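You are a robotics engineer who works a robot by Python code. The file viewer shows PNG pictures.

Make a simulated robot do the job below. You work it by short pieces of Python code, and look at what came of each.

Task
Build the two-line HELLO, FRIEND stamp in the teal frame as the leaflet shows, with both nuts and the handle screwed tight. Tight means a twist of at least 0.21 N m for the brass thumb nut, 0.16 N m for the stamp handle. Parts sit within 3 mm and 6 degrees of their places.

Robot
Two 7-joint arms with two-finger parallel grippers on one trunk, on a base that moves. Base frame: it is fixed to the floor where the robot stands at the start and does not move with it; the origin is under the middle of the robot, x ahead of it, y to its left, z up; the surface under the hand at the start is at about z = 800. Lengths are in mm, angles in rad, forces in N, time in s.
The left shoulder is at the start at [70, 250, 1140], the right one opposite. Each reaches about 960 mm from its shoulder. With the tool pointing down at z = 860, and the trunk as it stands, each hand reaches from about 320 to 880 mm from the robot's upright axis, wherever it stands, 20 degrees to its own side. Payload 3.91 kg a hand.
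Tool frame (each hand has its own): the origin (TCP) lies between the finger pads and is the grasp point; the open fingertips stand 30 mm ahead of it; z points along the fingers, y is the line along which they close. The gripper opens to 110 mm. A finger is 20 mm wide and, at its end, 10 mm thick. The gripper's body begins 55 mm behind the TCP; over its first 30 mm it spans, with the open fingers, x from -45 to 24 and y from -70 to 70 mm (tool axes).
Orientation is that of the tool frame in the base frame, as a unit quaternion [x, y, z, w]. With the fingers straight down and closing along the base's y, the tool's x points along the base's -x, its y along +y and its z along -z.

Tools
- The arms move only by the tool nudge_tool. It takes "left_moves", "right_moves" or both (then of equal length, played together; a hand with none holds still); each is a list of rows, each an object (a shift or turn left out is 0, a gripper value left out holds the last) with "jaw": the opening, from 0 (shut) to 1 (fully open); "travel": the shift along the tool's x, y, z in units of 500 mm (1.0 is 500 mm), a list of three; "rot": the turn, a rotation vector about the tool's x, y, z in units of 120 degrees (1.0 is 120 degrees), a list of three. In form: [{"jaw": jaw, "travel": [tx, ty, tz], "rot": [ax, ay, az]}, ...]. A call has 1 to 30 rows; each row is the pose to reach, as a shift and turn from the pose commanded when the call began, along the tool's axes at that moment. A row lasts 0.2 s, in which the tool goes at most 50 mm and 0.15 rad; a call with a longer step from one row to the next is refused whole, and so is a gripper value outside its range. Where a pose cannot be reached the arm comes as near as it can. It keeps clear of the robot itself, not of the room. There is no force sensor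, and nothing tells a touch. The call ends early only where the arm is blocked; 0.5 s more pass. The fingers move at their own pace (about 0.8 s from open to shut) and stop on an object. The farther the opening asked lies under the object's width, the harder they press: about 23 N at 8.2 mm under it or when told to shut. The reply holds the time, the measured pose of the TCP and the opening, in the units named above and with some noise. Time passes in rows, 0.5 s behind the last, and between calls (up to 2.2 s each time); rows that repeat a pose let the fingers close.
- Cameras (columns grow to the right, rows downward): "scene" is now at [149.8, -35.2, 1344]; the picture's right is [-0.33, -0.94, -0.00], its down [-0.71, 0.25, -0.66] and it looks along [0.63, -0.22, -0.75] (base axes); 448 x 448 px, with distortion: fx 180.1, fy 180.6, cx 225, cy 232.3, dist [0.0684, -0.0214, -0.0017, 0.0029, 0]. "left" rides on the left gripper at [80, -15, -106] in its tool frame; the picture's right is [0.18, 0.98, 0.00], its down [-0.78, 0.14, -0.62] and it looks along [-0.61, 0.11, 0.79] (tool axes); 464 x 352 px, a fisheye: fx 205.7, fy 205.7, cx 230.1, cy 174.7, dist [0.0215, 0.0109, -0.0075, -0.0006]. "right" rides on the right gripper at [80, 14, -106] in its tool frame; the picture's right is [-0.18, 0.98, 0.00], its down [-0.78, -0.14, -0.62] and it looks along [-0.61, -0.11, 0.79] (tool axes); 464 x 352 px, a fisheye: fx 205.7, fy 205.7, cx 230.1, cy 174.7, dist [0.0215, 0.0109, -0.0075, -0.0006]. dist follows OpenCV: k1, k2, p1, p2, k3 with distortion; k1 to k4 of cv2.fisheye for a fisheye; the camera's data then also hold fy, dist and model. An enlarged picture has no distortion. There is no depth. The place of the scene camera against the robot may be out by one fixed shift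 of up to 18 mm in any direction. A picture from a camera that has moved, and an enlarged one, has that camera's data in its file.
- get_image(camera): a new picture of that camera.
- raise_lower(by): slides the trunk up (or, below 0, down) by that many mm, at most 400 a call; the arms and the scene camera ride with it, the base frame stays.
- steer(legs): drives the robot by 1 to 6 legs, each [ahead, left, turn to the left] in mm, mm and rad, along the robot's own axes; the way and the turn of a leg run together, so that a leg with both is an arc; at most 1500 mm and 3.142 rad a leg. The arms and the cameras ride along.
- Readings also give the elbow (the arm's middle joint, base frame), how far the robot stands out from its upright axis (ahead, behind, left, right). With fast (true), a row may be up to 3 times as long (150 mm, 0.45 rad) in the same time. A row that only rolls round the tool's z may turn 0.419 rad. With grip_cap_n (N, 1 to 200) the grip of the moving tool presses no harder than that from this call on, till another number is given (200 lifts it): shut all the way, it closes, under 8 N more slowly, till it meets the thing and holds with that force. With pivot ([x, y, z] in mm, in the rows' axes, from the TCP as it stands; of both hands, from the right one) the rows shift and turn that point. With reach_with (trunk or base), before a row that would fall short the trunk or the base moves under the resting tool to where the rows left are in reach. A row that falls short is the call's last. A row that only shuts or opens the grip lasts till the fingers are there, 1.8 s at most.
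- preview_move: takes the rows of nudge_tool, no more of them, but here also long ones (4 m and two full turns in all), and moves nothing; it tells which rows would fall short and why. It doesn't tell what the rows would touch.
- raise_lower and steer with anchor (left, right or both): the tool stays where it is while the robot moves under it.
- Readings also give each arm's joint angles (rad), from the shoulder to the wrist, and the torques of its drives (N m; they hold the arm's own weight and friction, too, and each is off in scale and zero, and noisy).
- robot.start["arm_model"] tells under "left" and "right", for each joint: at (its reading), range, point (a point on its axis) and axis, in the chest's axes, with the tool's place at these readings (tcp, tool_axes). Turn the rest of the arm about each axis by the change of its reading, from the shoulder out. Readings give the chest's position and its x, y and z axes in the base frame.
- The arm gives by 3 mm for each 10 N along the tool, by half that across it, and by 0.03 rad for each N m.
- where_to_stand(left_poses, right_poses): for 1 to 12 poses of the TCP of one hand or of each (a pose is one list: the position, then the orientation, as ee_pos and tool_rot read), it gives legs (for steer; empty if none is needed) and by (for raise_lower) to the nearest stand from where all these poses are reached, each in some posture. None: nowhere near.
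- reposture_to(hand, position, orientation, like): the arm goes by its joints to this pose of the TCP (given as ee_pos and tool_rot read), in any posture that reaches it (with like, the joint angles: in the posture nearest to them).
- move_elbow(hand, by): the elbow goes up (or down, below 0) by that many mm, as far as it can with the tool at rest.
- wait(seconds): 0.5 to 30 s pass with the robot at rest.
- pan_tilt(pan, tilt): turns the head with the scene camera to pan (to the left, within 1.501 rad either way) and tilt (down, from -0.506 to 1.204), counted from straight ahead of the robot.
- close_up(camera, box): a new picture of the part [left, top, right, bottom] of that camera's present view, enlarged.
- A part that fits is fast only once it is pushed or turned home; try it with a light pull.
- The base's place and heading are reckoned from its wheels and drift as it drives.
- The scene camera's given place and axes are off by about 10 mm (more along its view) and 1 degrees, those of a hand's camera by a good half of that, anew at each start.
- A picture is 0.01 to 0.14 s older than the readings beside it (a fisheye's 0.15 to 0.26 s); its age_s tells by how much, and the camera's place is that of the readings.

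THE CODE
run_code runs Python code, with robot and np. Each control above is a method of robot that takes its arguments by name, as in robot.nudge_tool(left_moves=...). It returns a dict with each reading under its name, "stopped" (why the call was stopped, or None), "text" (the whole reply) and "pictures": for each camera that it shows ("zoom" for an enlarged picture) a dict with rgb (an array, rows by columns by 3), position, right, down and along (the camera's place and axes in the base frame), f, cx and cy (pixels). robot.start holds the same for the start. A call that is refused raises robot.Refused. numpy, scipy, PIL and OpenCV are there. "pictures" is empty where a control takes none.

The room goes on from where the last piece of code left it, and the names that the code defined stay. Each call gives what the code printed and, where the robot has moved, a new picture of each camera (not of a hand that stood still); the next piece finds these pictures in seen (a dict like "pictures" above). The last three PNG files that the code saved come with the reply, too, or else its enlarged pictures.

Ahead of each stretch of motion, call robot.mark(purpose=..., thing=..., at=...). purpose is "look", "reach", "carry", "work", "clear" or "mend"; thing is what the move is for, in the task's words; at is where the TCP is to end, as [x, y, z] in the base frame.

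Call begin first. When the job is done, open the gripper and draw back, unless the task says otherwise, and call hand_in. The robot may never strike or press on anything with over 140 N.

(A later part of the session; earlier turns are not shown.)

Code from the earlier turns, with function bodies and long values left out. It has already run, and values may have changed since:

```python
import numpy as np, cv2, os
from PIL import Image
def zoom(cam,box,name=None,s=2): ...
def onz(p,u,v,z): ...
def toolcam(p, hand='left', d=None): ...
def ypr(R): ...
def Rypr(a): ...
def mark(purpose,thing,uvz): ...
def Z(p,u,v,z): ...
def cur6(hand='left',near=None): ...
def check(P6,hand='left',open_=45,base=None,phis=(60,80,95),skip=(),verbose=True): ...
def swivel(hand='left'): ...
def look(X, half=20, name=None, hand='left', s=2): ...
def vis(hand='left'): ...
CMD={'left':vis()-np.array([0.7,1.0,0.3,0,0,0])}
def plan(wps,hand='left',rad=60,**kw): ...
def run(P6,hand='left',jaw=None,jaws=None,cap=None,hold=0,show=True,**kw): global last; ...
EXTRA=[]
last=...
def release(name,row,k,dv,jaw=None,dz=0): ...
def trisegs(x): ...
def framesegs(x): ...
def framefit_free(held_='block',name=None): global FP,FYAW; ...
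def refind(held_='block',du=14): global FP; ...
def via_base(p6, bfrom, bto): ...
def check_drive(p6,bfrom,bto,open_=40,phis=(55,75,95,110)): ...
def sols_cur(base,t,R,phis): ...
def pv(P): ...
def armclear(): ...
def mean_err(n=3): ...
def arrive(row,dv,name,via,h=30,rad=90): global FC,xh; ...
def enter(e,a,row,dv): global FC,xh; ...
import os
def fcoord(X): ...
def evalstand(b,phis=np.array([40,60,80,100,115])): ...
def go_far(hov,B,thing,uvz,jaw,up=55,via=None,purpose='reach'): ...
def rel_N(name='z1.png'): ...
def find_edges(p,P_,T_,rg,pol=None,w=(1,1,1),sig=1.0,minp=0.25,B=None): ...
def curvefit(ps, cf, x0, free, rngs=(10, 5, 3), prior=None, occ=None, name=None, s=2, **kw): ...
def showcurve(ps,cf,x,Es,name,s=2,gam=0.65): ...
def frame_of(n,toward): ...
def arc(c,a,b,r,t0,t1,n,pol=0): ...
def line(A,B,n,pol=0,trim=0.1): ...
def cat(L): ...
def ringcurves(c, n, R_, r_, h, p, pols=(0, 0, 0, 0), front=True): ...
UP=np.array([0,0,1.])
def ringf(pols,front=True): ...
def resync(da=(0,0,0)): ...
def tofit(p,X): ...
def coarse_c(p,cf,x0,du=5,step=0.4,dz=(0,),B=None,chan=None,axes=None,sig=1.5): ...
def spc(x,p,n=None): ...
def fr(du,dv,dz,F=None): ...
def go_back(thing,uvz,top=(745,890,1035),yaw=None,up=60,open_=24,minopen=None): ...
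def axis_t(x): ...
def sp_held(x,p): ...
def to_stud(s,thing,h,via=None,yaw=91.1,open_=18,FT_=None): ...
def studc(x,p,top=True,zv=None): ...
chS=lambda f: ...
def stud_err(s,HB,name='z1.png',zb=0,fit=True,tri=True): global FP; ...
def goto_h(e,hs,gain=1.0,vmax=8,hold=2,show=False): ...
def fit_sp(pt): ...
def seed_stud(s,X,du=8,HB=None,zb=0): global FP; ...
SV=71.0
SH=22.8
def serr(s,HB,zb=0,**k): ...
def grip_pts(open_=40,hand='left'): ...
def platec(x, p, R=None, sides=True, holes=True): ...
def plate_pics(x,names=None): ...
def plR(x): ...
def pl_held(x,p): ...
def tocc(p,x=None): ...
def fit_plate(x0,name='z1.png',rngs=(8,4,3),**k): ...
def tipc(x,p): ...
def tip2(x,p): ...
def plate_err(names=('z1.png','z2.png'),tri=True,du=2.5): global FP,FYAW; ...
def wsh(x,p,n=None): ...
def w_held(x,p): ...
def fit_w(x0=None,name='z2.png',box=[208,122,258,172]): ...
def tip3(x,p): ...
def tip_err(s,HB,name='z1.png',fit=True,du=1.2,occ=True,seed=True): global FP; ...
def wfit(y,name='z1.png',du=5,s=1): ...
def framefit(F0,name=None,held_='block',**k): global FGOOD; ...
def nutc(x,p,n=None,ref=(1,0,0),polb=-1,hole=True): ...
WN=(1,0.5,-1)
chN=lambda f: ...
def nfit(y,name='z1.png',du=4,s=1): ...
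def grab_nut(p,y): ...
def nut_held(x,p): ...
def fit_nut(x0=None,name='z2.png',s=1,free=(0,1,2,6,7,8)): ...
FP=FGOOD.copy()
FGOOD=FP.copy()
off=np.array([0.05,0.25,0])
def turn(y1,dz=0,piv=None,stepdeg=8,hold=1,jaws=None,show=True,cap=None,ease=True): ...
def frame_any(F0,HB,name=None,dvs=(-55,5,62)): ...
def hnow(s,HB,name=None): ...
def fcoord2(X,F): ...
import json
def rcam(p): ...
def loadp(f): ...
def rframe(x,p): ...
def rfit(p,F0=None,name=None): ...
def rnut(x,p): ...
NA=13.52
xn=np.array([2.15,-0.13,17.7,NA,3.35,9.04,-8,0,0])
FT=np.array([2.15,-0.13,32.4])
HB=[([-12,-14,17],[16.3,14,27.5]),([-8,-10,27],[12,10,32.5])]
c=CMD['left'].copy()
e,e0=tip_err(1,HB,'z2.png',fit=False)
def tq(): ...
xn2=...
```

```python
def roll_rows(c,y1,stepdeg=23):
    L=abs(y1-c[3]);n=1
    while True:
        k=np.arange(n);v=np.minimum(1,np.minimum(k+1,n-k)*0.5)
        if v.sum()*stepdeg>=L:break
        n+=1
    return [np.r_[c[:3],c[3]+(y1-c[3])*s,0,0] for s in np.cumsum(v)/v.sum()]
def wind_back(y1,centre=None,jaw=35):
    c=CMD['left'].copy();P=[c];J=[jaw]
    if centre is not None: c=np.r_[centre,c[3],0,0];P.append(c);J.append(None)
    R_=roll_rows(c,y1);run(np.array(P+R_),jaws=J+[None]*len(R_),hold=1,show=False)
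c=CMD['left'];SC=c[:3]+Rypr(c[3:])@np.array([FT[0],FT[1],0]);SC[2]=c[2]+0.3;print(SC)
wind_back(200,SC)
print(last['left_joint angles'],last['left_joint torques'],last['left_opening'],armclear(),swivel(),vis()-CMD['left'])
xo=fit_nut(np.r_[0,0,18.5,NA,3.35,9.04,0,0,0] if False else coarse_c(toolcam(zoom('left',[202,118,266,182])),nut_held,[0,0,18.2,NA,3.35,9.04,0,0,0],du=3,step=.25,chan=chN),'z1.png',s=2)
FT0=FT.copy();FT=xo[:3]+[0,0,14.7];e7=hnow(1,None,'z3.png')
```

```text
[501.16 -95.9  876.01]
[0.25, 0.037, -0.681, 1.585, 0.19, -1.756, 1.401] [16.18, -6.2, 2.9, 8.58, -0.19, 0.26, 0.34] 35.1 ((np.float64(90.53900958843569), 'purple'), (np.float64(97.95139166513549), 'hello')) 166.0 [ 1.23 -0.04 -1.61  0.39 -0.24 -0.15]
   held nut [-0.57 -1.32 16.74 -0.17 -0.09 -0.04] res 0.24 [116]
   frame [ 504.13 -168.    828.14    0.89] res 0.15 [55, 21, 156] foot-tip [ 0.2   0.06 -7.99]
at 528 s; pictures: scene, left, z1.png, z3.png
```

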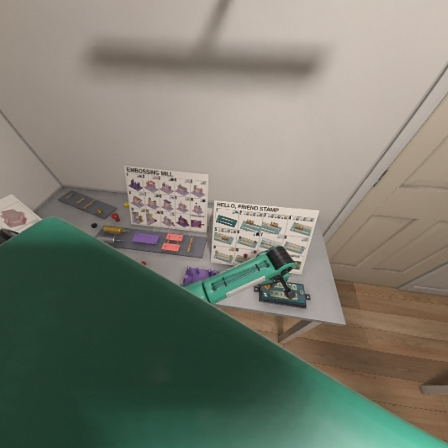

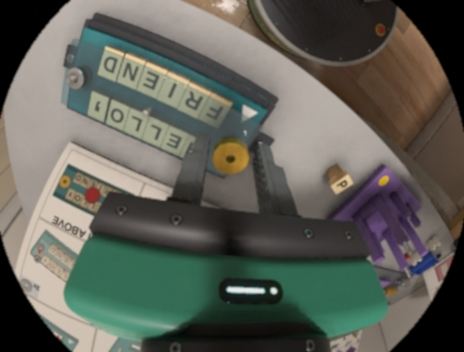

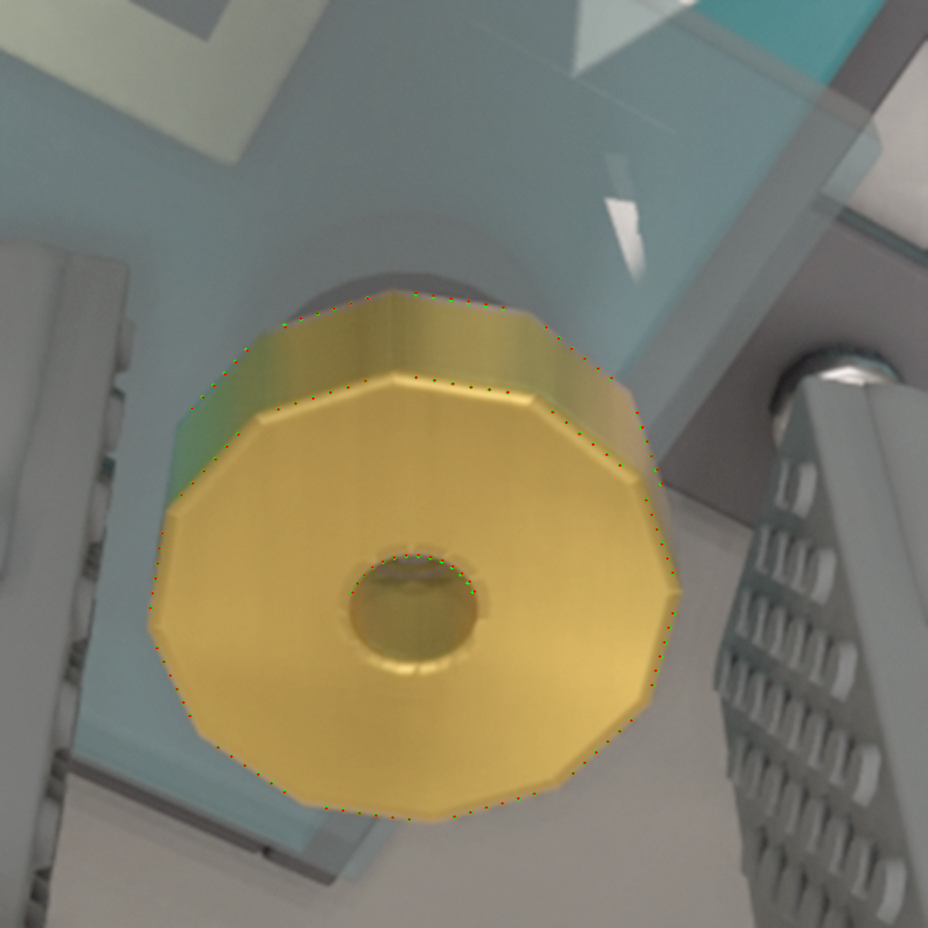

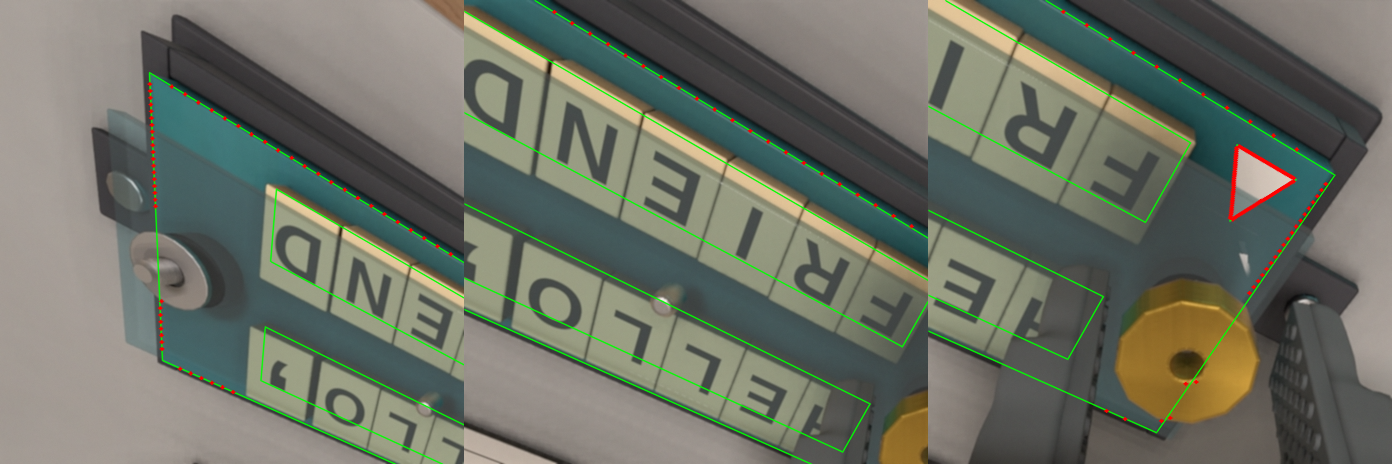

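```python
def regrip(xo,ztarget=17.7,g=0.8):
    c=CMD['left'].copy();R=Rypr(c[3:]);c[:3]+=R@np.array([xo[0]*g,(xo[1]+0.12)*g,np.clip(xo[2]-ztarget,-2,2)*0.7]);run([c,c],jaws=[None,0],show=False)
    x=fit_nut(np.r_[xo[0]*0.2,-0.12,ztarget,xo[3:]],'z1.png');return x
def roll(y1,hold=1,stepdeg=23,show=True): run(np.array(roll_rows(CMD['left'],y1,stepdeg)),hold=hold,show=show)
xn=regrip(xo);print(last['left_opening'],last['left_joint torques'])
roll(90.8,hold=2)
xn2=fit_nut(xn,'z1.png');FT=np.r_[(xn[:3]+xn2[:3])/2]+[0,0,14.7];HB=[([-14.2,-14,17],[14.2,14,27.5]),([-10,-10,27],[10,10,32.5])]
e,e0=tip_err(1,HB,'z2.png',fit=False);print(e+off,'tau7',tq())
```

```text
held nut [ 0.66 -0.18 18.04 -0.88  0.04  0.05] res 0.31 [88]
26.2 [15.54, -6.46, 2.87, 7.65, -0.24, 0.1, 0.47]
t=531 at [505.91 -96.06 875.55  90.88  -0.19   0.34] open 25.3 | vis-cmd [ 4.    0.59 -1.13  0.08 -0.19  0.34] read-cmd [ 1.6  -0.37 -0.39] 
    q [ 0.56  0.27 -1.14  1.58  0.62 -1.6  -0.13] tau [17.92 -2.44  6.53  6.22 -0.05 -0.19  0.31] chest 1400.8
   held nut [ 0.74 -0.16 17.7  -2.52  0.11 -0.07] res 0.27 [84]
   coarse frame [ 506.71 -165.49  827.5     0.97]
   frame [ 506.69 -165.86  827.63    0.79] res 0.17 [101, 25] | foot-tip by frame [-0.18 -0.39 -7.44] tool [90.88 -0.19  0.34]
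[-0.13 -0.14 -7.44] tau7 0.31
at 531 s; pictures: scene, left, z1.png, z2.png
```

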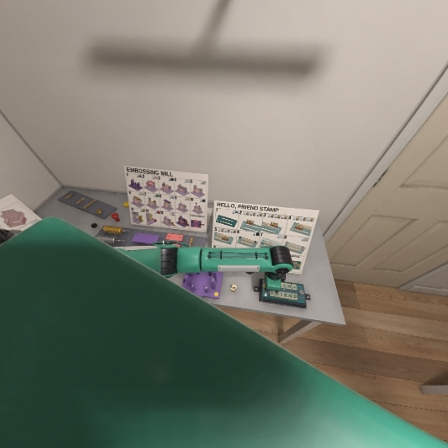

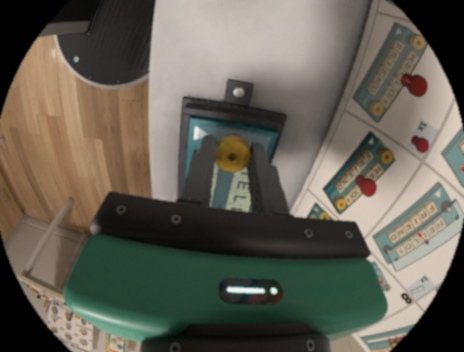

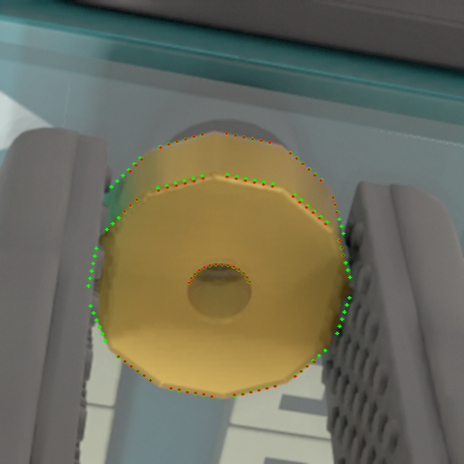

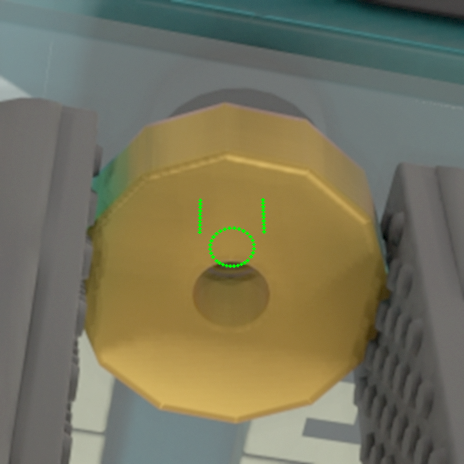

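```python
fs=sorted([f for f in os.listdir('pics') if f.endswith('zoom.json')],key=lambda f:int(f.split('_')[0]))[-200:]
cand=[f for f in fs if 1105<json.load(open('pics/'+f))['position'][2]<1125];print(cand)
q=rcam(loadp(cand[-1]))
y=coarse_c(q,nutc,np.r_[onz(q,282,270,821),NA,3.35,9.04,110.2],du=2,chan=chN)
y,r,n=curvefit(q,nutc,y,(0,1,2,4,5,6),rngs=(5,3,2),w=WN);print(y,r)
def holeb(x,p):
    a,b,n=frame_of(UP,p['position']-y[:3]);return arc(y[:3]-n*x[0],a,b,x[1],140,220,20,1)
for rr in (3.35,3.0):
    print(curvefit(q,holeb,[14.,rr],(0,),rngs=(5,3,2),name='z1.png',s=2))
im=np.array(Image.open('z1.png'))[460:620,480:640];Image.fromarray(cv2.resize(im,None,fx=5,fy=5,interpolation=cv2.INTER_CUBIC)).save('z2.png')
```

```text
['1477_zoom.json', '1607_zoom.json', '1741_zoom.json']
[877.43 870.84 820.85  13.52   3.29   8.5  110.28] 0.14253446805357567
(array([12.57,  3.35]), 0.2503972295750837, [20])
(array([11.4,  3. ]), 0.29621746592638476, [20])
at 531 s; pictures: z1.png, z2.png
```

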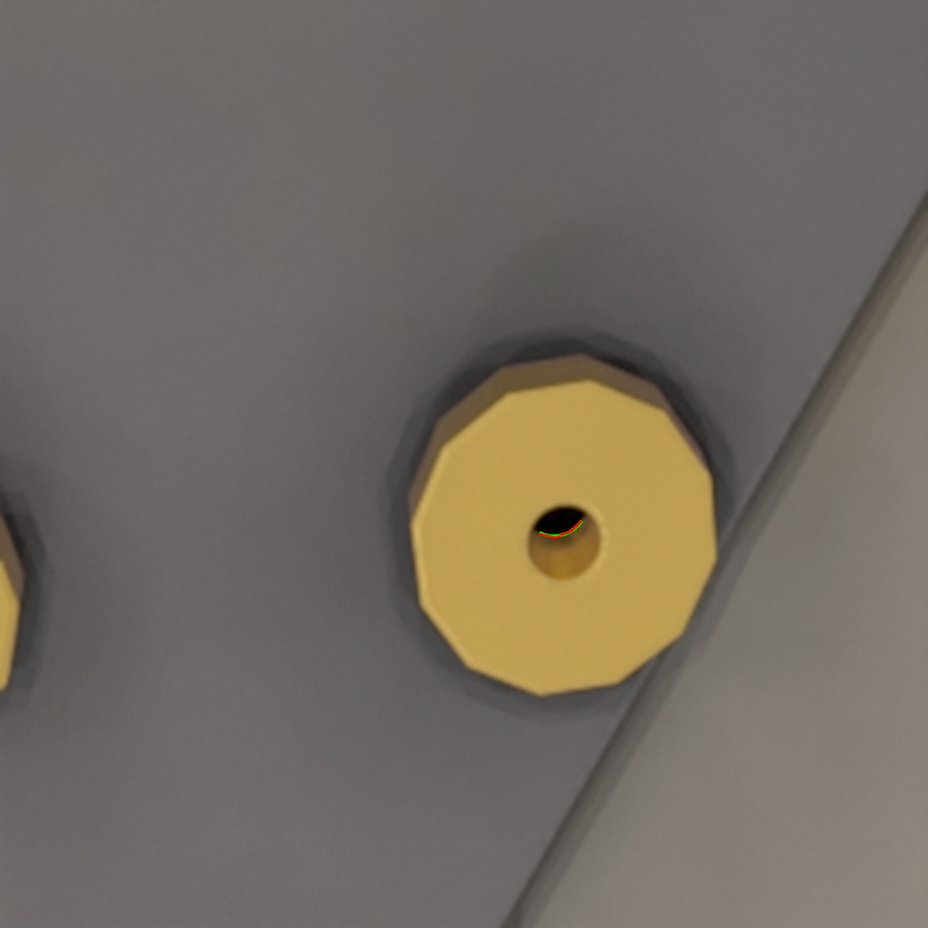

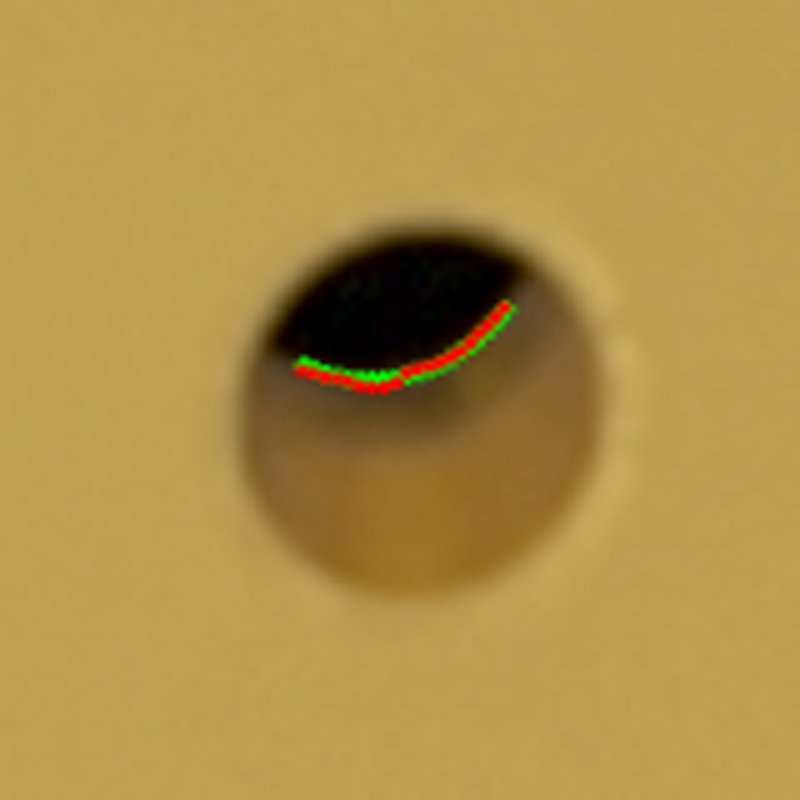

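```python
NH=13.0
def open_view(s,name='z2.png',z0=18.0,ang=0):
    global FT
    pt=toolcam(zoom('left',[202,118,266,182]));best=None
    for a_ in (ang-6,ang,ang+6):
        x0=coarse_c(pt,nut_held,[0,0,z0,NA,3.35,9.04,a_,0,0],du=3,step=.25,chan=chN)
        x,r,n=curvefit(pt,nut_held,x0,(0,1,2,6),rngs=(5,3,2),w=WN,occ=tocc)
        if best is None or r<best[1]: best=(x,r)
    x,r,n=curvefit(pt,nut_held,best[0],(0,1,2,6),rngs=(3,2),w=WN,occ=tocc,name=name,s=1)
    FT=x[:3]+[0,0,NH];F,r2,p_,n_=frame_any(FP,None)
    # slide the nut along its line of sight onto the stud's axis
    cam=p_['position'];X=p_['ttool']+p_['Rtool']@x[:3];d=fcoord2(X,F)-fcoord2(cam,F);o=fcoord2(cam,F)-[0,s*SV,0];k=-(o[:2]@d[:2])/(d[:2]@d[:2]);q=o+k*d
    e=fcoord2(p_['ttool']+p_['Rtool']@FT,F)-[0,s*SV,SH]
    print('   open: nut in tool',x[[0,1,2,6]],'res %.2f/%.2f'%(r,r2),'foot-tip',e,'depth on axis %.2f'%(q[2]-NH-SH));return x,q[2]-NH-SH
def end_check(x):
    x2=fit_nut(x,'z3.png',free=(0,1,2,6));print('   end: yaw %.1f'%CMD['left'][3],'open',last['left_opening'],'tau',last['left_joint torques'][4:],'vis-cmd',(vis()-CMD['left'])[:4]);return x2
roll(-68,show=False,hold=2);xe=end_check(xn2)
def next_yaw(xe,top=203): 
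    f=CMD['left'][3]+xe[6];return f+30*np.floor((top-f)/30)
wind_back(next_yaw(xe));xo,hh=open_view(1)
xn=regrip(xo);roll(CMD['left'][3]-265,show=False,hold=2);xe=end_check(xn)
```

```text
held nut [ 0.38 -0.1  17.74 -3.79  0.11 -0.07] res 0.46 [82]
   end: yaw -68.0 open 25.2 tau [-0.46, -0.32, 0.53] vis-cmd [ 1.9   0.18 -1.95 -0.05]
   open: nut in tool [-0.57 -0.2  19.33 -1.48] res 0.25/0.23 foot-tip [ 0.31  0.08 -7.17] depth on axis -6.61
   held nut [ 0.34 -0.09 17.98 -3.5   0.28  0.05] res 0.35 [82]
   held nut [ 0.38 -0.08 17.96 -3.64  0.28  0.05] res 0.67 [82]
   end: yaw -66.8 open 25.2 tau [-0.01, 0.27, 0.44] vis-cmd [ 2.8   0.73 -1.96 -0.04]
at 540 s; pictures: scene, left, z2.png, z1.png, z3.png
```

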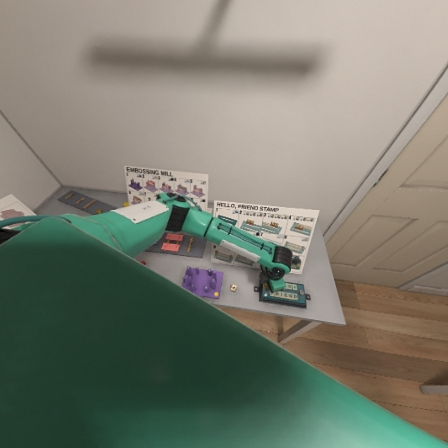

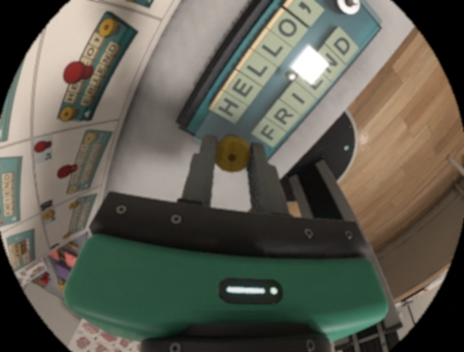

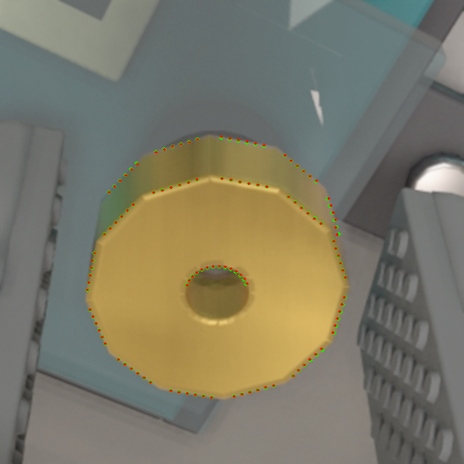

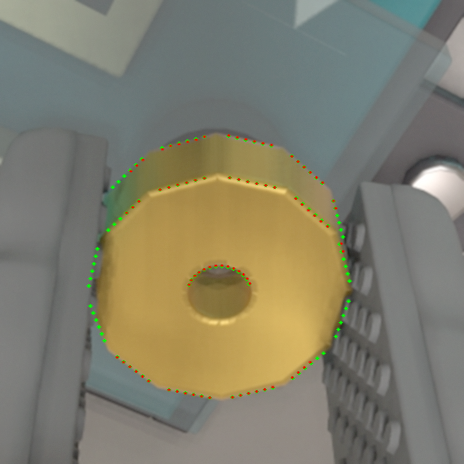

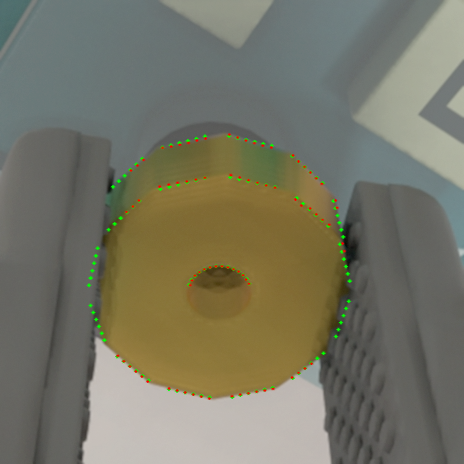

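```python
wind_back(next_yaw(xe));xo,hh=open_view(1)
xn=regrip(xo)
y0=CMD['left'][3]
if hh>-7.8:
    roll(y0-265,show=False,hold=2);xe=end_check(xn)
else:
    roll(y0-110,show=False,hold=2);xe=end_check(xn)
```

```text
open: nut in tool [ 0.25  0.03 18.09 -0.19] res 0.34/0.25 foot-tip [ 0.31  0.21 -8.06] depth on axis -7.41
   held nut [-0.32 -0.02 17.98 -3.76  0.08 -0.03] res 0.52 [82]
   held nut [-0.32 -0.02 17.98 -3.76  0.08 -0.03] res 0.71 [82]
   end: yaw -65.4 open 25.0 tau [-0.46, 0.14, 0.35] vis-cmd [ 1.78 -1.06 -1.07  0.08]
at 548 s; pictures: scene, z2.png, z1.png, z3.png
```

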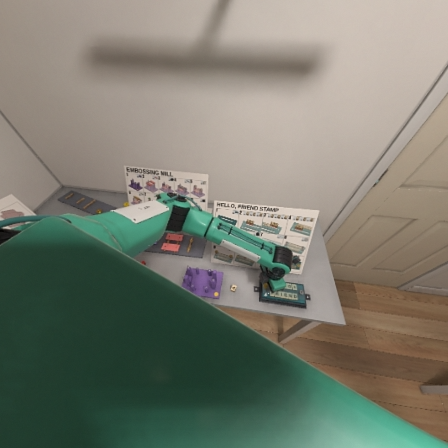

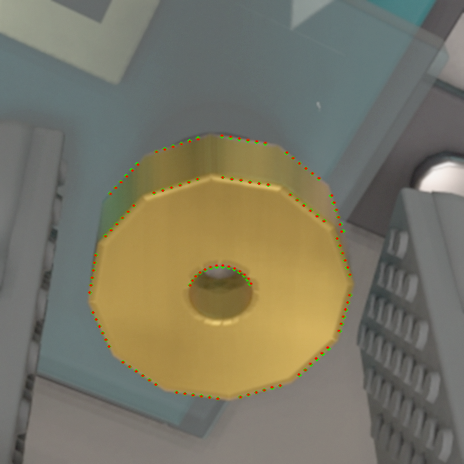

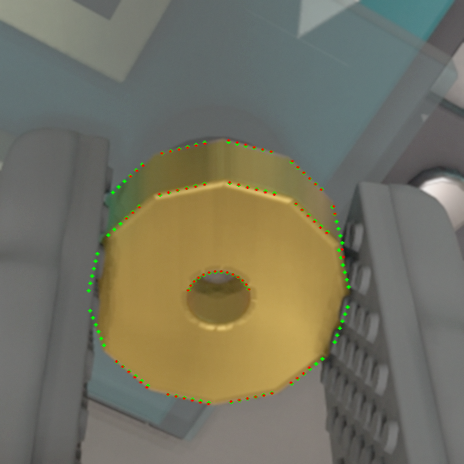

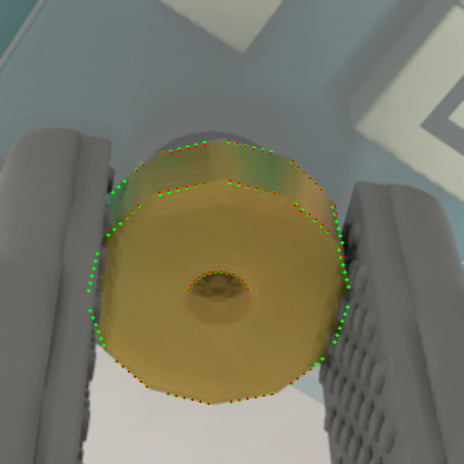

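```python
def nut_sil(x,p):
    c=x[:3];A,r_,h,ang=x[3:7];a,b,n=frame_of((0,0,-1),(1,0,0));cam=p['position']-c;L=[];t=A*np.tan(np.pi/12);az=np.degrees(np.arctan2(cam@b,cam@a))
    for k in range(-6,6):
        th=np.radians(ang+30*k);d=a*np.cos(th)+b*np.sin(th);tg=np.cross(n,d)
        if abs(k)<=2: L.append(line(c+A*d-t*tg-n*h,c+A*d+t*tg-n*h,10,-1,.06))
        if abs(k)>=4: L.append(line(c+A*d-t*tg,c+A*d+t*tg,10,-1,.06))
    return cat(L)
def nut_angle(x,name='z3.png'):
    pt=toolcam(zoom('left',[202,118,266,182]));out=[]
    for a_ in range(-15,15,5):
        x0=np.r_[x[:6],a_,0,0];y,r,n=curvefit(pt,nut_sil,x0,(0,1,2,6),rngs=(5,3,3,2),w=(1,.2,-1.2),occ=tocc,prior=lambda y:np.array([(y[2]-x[2])*1.0]));out.append((r,y))
    r,y=min(out,key=lambda o:o[0]);y[6]=(y[6]+15)%30-15
    y,r,n=curvefit(pt,nut_sil,y,(0,1,6),rngs=(2,),w=(1,.2,-1.2),occ=tocc,name=name,s=1)
    print('   yaw %.1f'%CMD['left'][3],'nut',y[[0,1,2,6]],'res %.2f'%r,'open',last['left_opening'],'tau',last['left_joint torques'][4:],'vis-cmd',(vis()-CMD['left'])[:4]);return y
xe=nut_angle(xe)
wind_back(next_yaw(xe));xo,hh=open_view(1)
xn=regrip(xo);xa=nut_angle(xn,'z1.png')
for i in range(3):
    roll(CMD['left'][3]-88,show=False,hold=1);xe=nut_angle(xa)
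    if xe[6]>xa[6]+3 or xe[6]<-10 or tq()<0.2: break
    xa=xe
```

```text
yaw -65.4 nut [-0.43 -0.01 18.14 -6.9 ] res 0.25 open 25.0 tau [-0.46, 0.14, 0.35] vis-cmd [ 1.78 -1.06 -1.07  0.08]
   open: nut in tool [-0.05  0.67 18.97  0.02] res 0.32/0.21 foot-tip [ 0.31  0.18 -8.75] depth on axis -8.15
   held nut [ 0.71 -0.12 17.41 -0.28  0.25  0.35] res 0.33 [87]
   yaw 197.7 nut [ 0.68 -0.15 17.5  -0.2 ] res 0.28 open 26.0 tau [0.01, 0.1, 0.42] vis-cmd [ 2.41  1.03 -2.02  0.34]
   yaw 109.7 nut [ 0.61 -0.08 17.5  -2.47] res 0.25 open 25.8 tau [-0.14, -0.14, 0.42] vis-cmd [ 1.71 -1.65 -1.41  0.16]
   yaw 21.7 nut [-0.3   0.15 20.   -6.45] res 0.36 open 25.1 tau [-0.55, 0.08, 0.49] vis-cmd [ 1.61 -3.32 -0.92  0.14]
   yaw -66.3 nut [ 0.37 -0.02 18.24 -6.7 ] res 0.19 open 25.1 tau [-0.32, -0.07, 0.28] vis-cmd [ 1.24 -0.36 -1.91  0.33]
at 558 s; pictures: scene, z2.png, z1.png, z3.png
```

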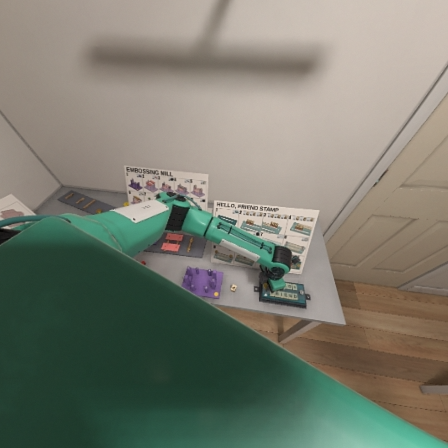

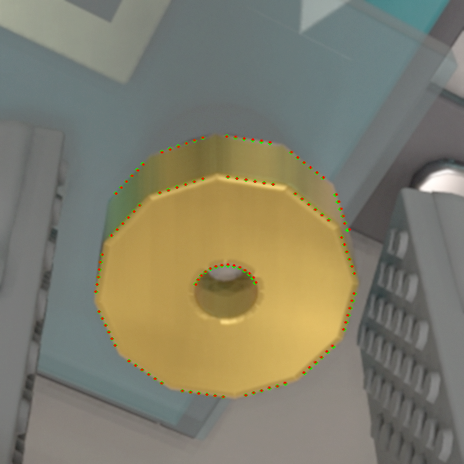

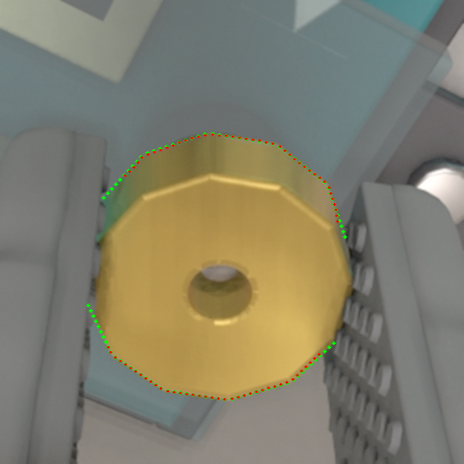

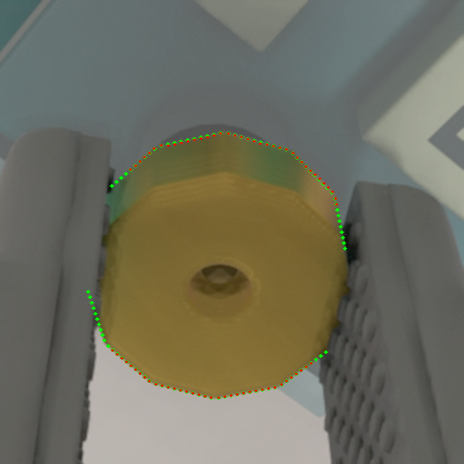

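```python
wind_back(next_yaw(xe,175));xo,hh=open_view(1)
xn=regrip(xo);xa=nut_angle(xn,'z1.png')
for i in range(5):
    roll(CMD['left'][3]-45,show=False,hold=0);xe=nut_angle(xa)
    if xe[6]>xa[6]+2.5 or xe[6]<-10 or tq()<0.2: break
    xa=xe
```

```text
open: nut in tool [ 0.94 -0.63 18.89  0.07] res 0.20/0.07 foot-tip [-0.86 -1.05 -9.34] depth on axis -10.52
   held nut [ 0.13 -0.11 17.95  0.03 -0.1  -0.03] res 0.25 [87]
   yaw 167.0 nut [ 0.18 -0.12 17.85  0.28] res 0.14 open 26.1 tau [-0.01, -0.34, 0.51] vis-cmd [ 3.45 -0.32 -0.84  0.26]
   yaw 122.0 nut [-0.37 -0.1  17.76  6.43] res 0.13 open 25.2 tau [0.14, 0.15, 0.37] vis-cmd [ 2.67  1.25 -0.49  0.25]
at 563 s; pictures: scene, left, z2.png, z1.png, z3.png
```

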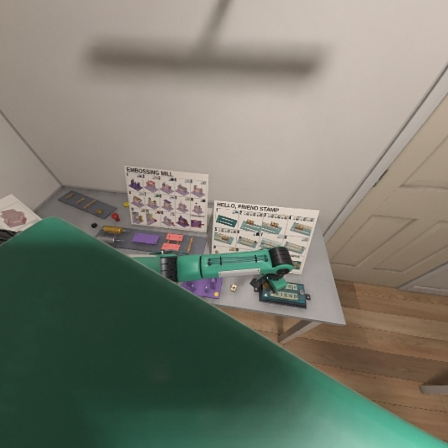

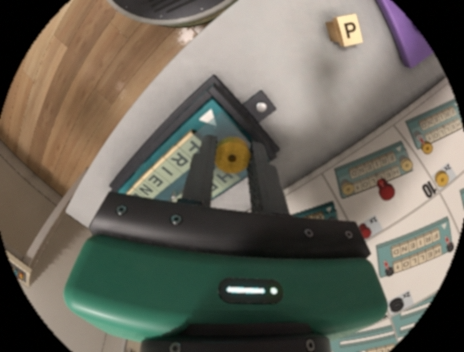

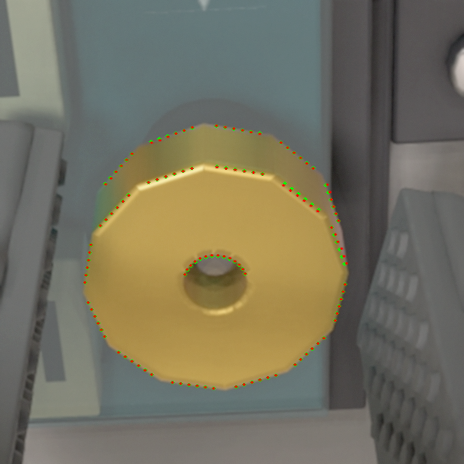

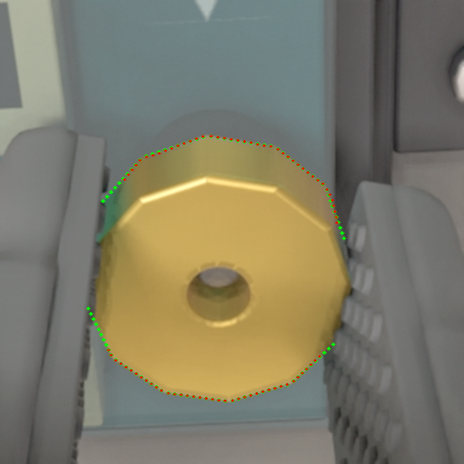

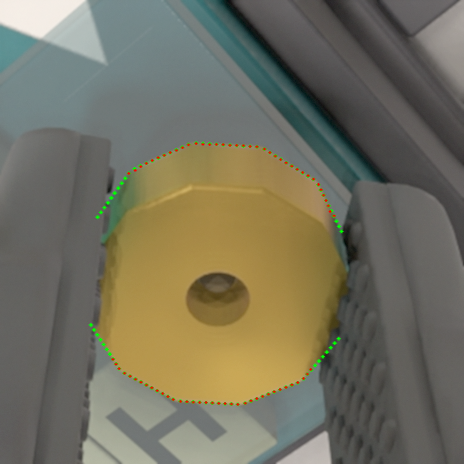

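```python
xa=xe
for i in range(4):
    roll(CMD['left'][3]-20,show=False,hold=0);xe=nut_angle(xa)
    if abs(xe[6]-xa[6])>2.0 or tq()<0.2: break
    xa=xe
```

```text
yaw 102.0 nut [-0.47 -0.09 17.92  6.43] res 0.21 open 25.4 tau [0.29, 0.23, 0.11] vis-cmd [ 1.99  1.51 -1.63  0.7 ]
at 564 s; pictures: scene, left, z3.png
```

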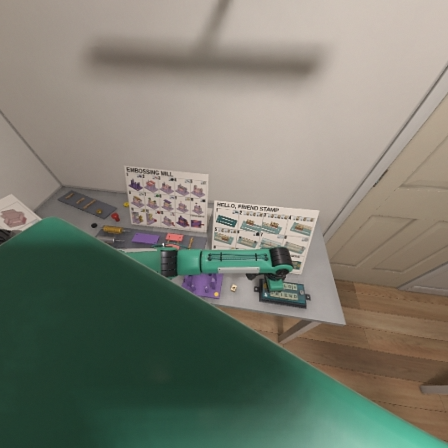

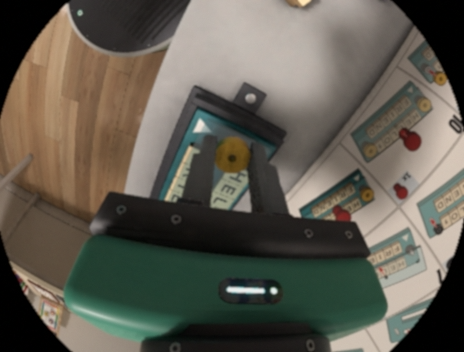

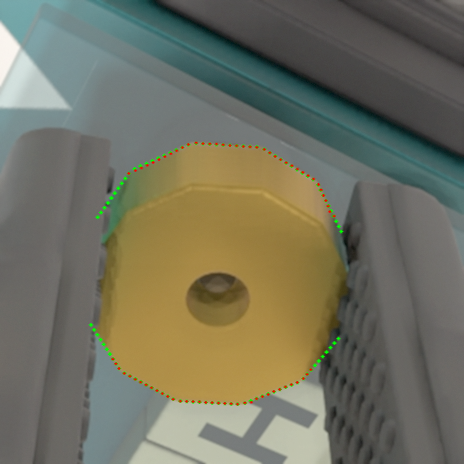

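```python
base7=np.array([l for l in [0.47,0.31,0.53,0.44,0.35,0.42,0.42,0.49,0.51,0.41,0.46,0.37,0.43,0.4]]);print(base7.mean(),base7.std())
roll(CMD['left'][3]-7,show=False,hold=0);xe=nut_angle(xe)
print('twist ~ %.2f'%(base7.mean()-tq()),'read-cmd yaw',(cur6('left')-CMD['left'])[3])
e,e0=tip_err(1,HB,'z2.png',fit=False)
```

```text
0.42928571428571427 0.05885384872889863
   yaw 95.0 nut [-0.57 -0.08 17.92  7.02] res 0.18 open 25.4 tau [0.44, 0.21, 0.0] vis-cmd [ 4.01 -0.4  -1.9   0.79]
twist ~ 0.43 read-cmd yaw 0.7981308568024872
   coarse frame [ 506.19 -164.86  827.5     0.97]
Traceback (most recent call last):
  File "code231", line 4, in <module>
    e,e0=tip_err(1,HB,'z2.png',fit=False)
         ~~~~~~~^^^^^^^^^^^^^^^^^^^^^^^^^
  File "code188", line 7, in tip_err
    FP,r,p_,n_=framefit(FP,None,HB)
               ~~~~~~~~^^^^^^^^^^^^
  File "code201", line 9, in framefit
    raise RuntimeError('frame fit failed')
RuntimeError: frame fit failed
at 564 s; pictures: scene, left, z3.png
```

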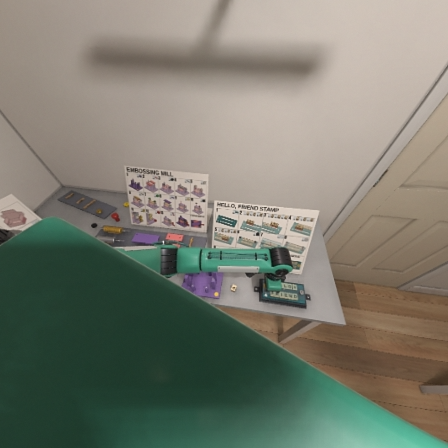

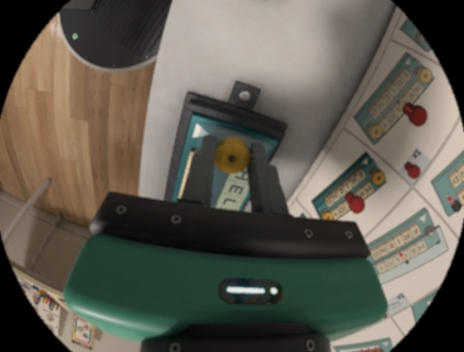

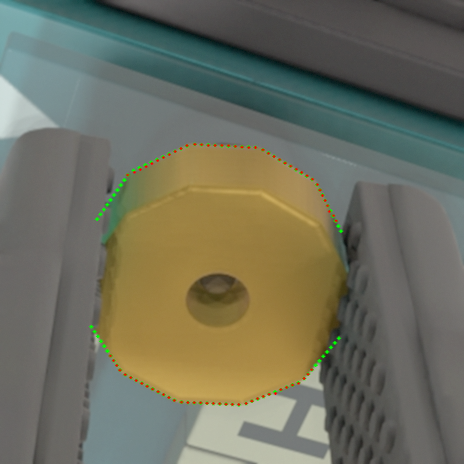

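```python
mark('clear','brass thumb nut',CMD['left'][:3]+[0,0,45]);run([CMD['left']],jaw=38,hold=1)
FP=FGOOD.copy();EXTRA[0]=([0,SV,13.5],[14.5,14.5,14])
p=look(fr(0,SV,22),26,'z2.png')
B9=(268,180,-21)
go_far([795,850,1010,90,0,0],B9,'brass thumb nut',(806,856,838),42,via=[[510,40,1005,92],[535,300,1025,91]])
resync()
p=look([810,856,821],45,'z1.png');zoom('right',[240,5,330,70],'z3.png',2)
```

```text
t=565 at [504.48 -95.42 870.8   95.03  -0.28   0.47] open 38.4 | vis-cmd [ 3.32  0.72 -2.75  0.07 -0.28  0.47] read-cmd [ 0.72 -0.23 -1.25] 
    q [ 0.56  0.27 -1.15  1.57  0.62 -1.59 -0.05] tau [18.41 -3.87  6.76  6.26 -0.04  0.07  0.31] chest 1401.5
  arm clear {60: (181, 'hello'), 80: (181, 'hello'), 95: (180, 'purple')} hand clear (70, 'purple') 
  qmin [-1.2   0.26 -2.03  1.35  1.12 -1.23 -1.71] qmax [ 1.37  1.44  0.84  2.21  1.48 -1.06  0.39]
  drive clear (93, 'pink')
t=571 at [ 568.98  727.8  1012.58   91.19    0.06    0.39] open 42.3 | vis-cmd [ 0.56 -0.67  2.58  0.17  0.06  0.39] read-cmd [-1.19  0.25  5.8 ] 
    q [ 0.3   1.8  -1.27  1.37  2.16 -0.74 -1.85] tau [ 4.09 23.8   6.08 -4.08 -0.01  0.08  0.36] chest 1401.5
base [ 264.69  179.07  -20.78 1402.9 ] hand [ 787.71  852.37 1010.68   90.38    0.03   -0.14] None
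((np.float64(183.84593398937193), 'wall'), (np.float64(126.74042182333271), 'pink')) 36.0
CMD [ 788.25  851.69 1013.26   90.38    0.03   -0.14] vis [ 788.25  851.69 1013.26   90.55    0.09    0.25]
at 573 s; pictures: scene, right, left, z2.png, z1.png, z3.png
```

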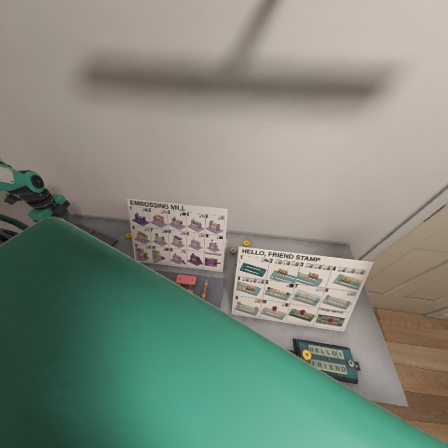

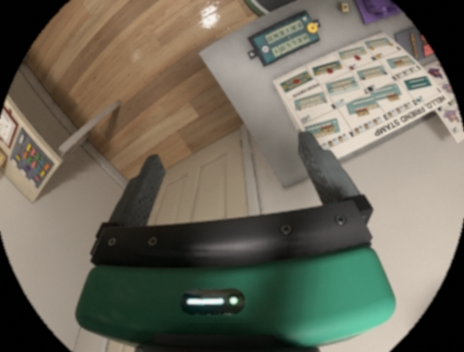

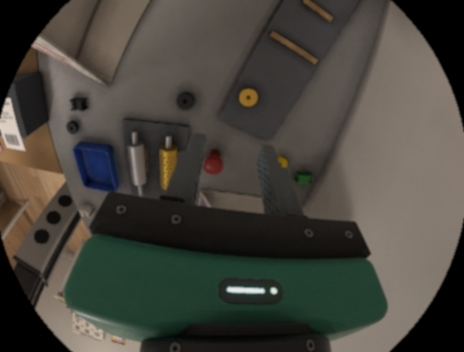

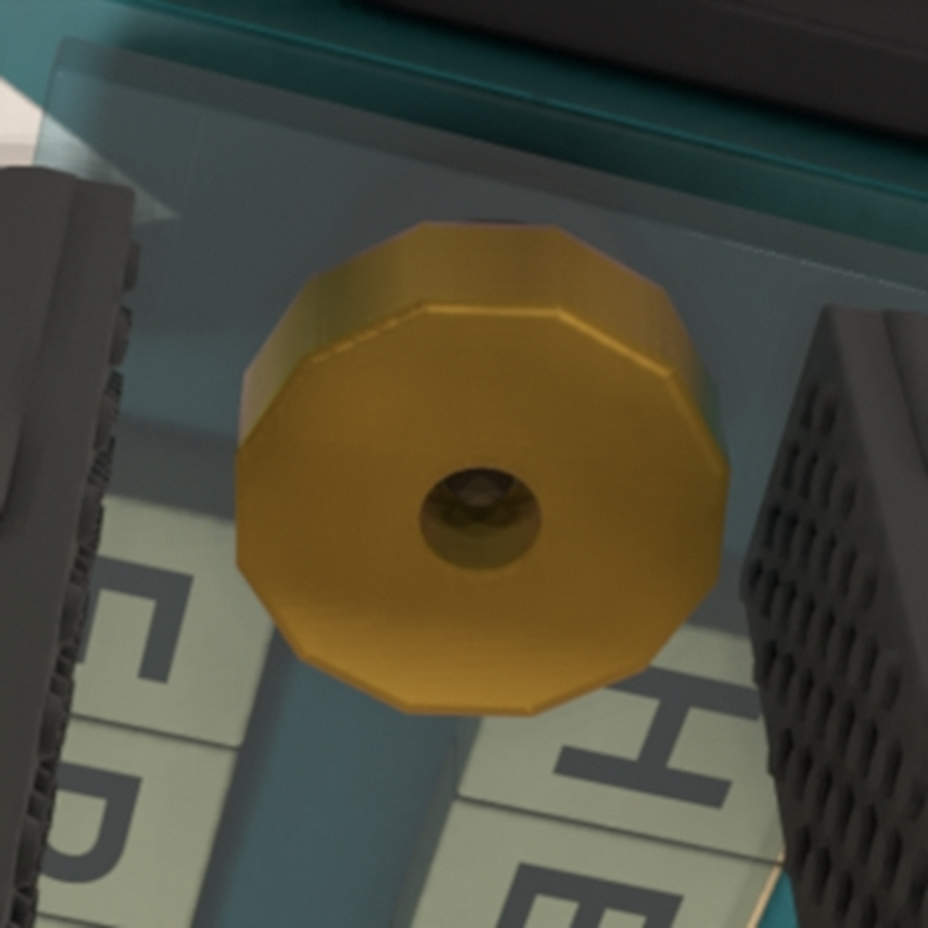

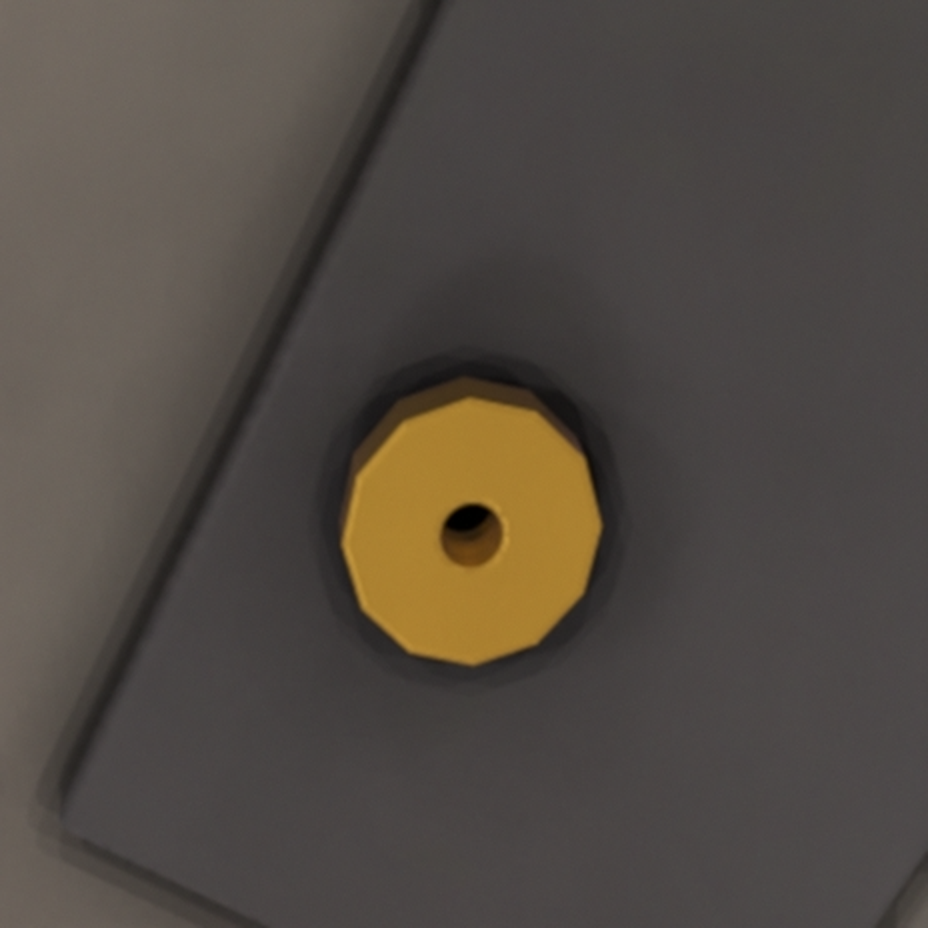

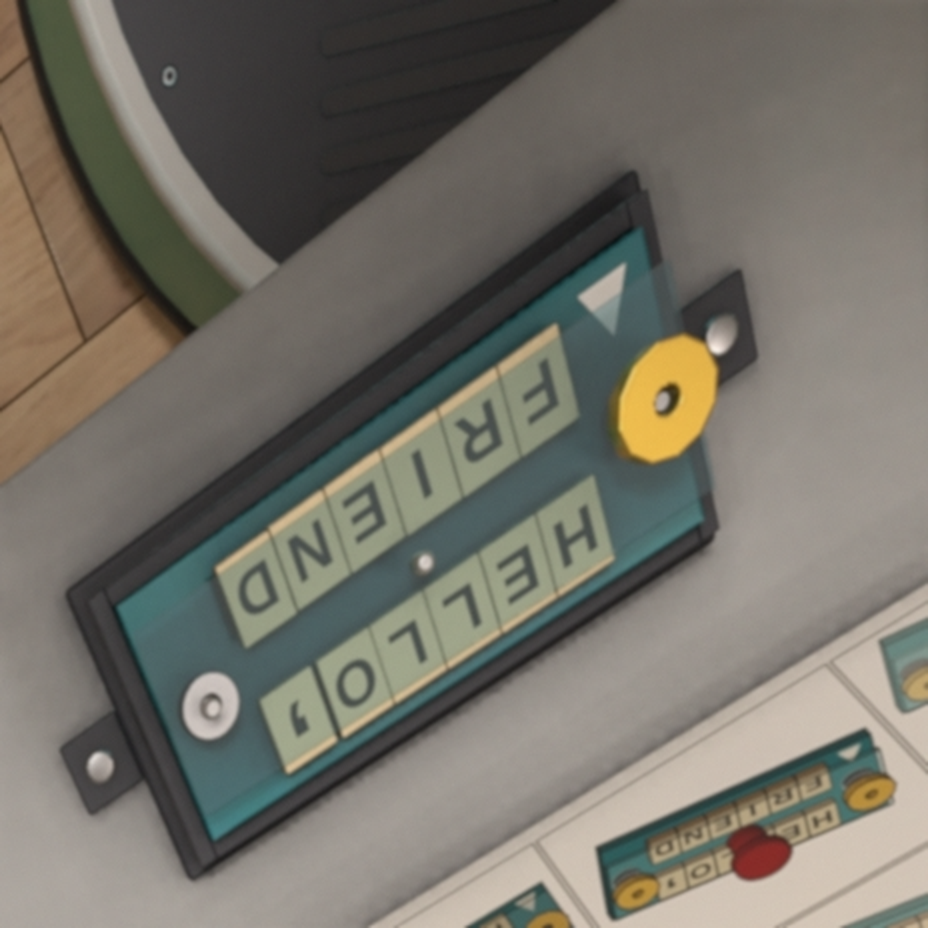

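```python
c=Z(p,472,530,820.5);v=Z(p,471,397,820.5)-c;ang=np.degrees(np.arctan2(v[1],v[0]))+15
x,r,n=curvefit(p,nutc,np.r_[c,NA,3.3,9,ang],(0,1,3,4,5,6),rngs=(5,3,2),w=WN);print(x,r,n)
NUT=np.r_[x[:3],NA,3.35,9.04,x[6]];yw=(x[6]-76)%30+76-0.25;print(yw)
g=np.array([x[0],x[1],839,yw,0,0]);mark('reach','brass thumb nut',g[:3])
P=plan([g+[0,0,60,0,0,0],g+[0,0,42,0,0,0]],rad=20);P=np.vstack([P,[g+[0,0,k,0,0,0] for k in (31,24,22)]]);check(P,open_=42,phis=(30,40,60))
run(P,hold=2,jaw=40)
p,y,t,dy=nfit(NUT,du=6)
def grab_nut(p,y,zt=18.6):
    t=tofit(p,y);c=CMD['left'].copy();c[:3]+=p['Rtool']@np.array([t[0]*.7,t[1]*.75,t[2]-zt-0.4]);a_=ypr(p['Rtool']);c[4]-=a_[1]*.7;c[5]-=a_[2]*.7
    run(plan([c+[0,0,7,0,0,0],c],vmax=8,rad=4),hold=2,jaw=36,show=False)
    p,y,t,dy=nfit(y)
    assert abs(t[0])<3 and abs(t[1])<2.8 and zt-2<t[2]<zt+3.5
    c=CMD['left'].copy();c[:3]+=p['Rtool']@np.array([t[0]*.7,t[1]*.7,np.clip(t[2]-zt,-1,2)*.8]);c[3]+=dy*.8
    run([c,c],jaws=[None,0],hold=1);print(last['left_opening'])
grab_nut(p,y)
pt=toolcam(zoom('left',[202,118,266,182]))
xn=fit_nut(coarse_c(pt,nut_held,[0,0,18.6,NA,3.35,9.04,0,0,0],du=3,step=.25,chan=chN,B=tocc(pt)),s=1)
```

```text
[813.59 852.99 820.5   13.63   3.28   8.91 119.9 ] 0.07436196479093407 [116]
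89.65197315839771
  arm clear {30: (157, 'pink'), 40: (151, 'pink'), 60: (140, 'pink')} hand clear (126, 'pink') 
  qmin [ 0.29  1.4  -1.36  0.94  2.09 -0.77 -1.97] qmax [ 3.61  1.55  1.77  1.31  2.14 -0.72 -1.83]
t=575 at [813.14 851.75 861.37  90.11   0.12   0.41] open 40.3 | vis-cmd [-0.45 -1.24  0.37  0.46  0.12  0.41] read-cmd [-1.64  0.72  1.3 ] 
    q [ 0.27  1.42 -1.25  0.96  2.13 -0.72 -1.95] tau [ 7.43 22.91  5.35 -2.96 -0.12  0.24  0.45] chest 1402.9
   nut [815.93 852.47 821.86 119.98] res 0.09 [116] in tool [ 0.8   3.08 39.48] dyaw -0.13 tool [90.11  0.12  0.41]
   nut [815.64 853.35 819.59 119.99] res 0.09 [116] in tool [ 0.48  1.03 20.16] dyaw -0.14 tool [90.12  0.28  0.14]
t=578 at [814.78 853.18 840.13  89.68   0.28   0.22] open 26.1 | vis-cmd [-1.69 -0.66  0.88  0.14  0.36  0.51] read-cmd [-3.3   0.92  1.66] 
    q [ 0.27  1.35 -1.24  0.89  2.13 -0.72 -2.  ] tau [ 7.19 22.08  4.11 -3.66 -0.18  0.24  0.45] chest 1402.3
26.1
   held nut [-0.19 -0.16 19.61 -0.92  0.21  0.14] res 0.06 [86]
at 578 s; pictures: scene, left, z1.png, z2.png
```

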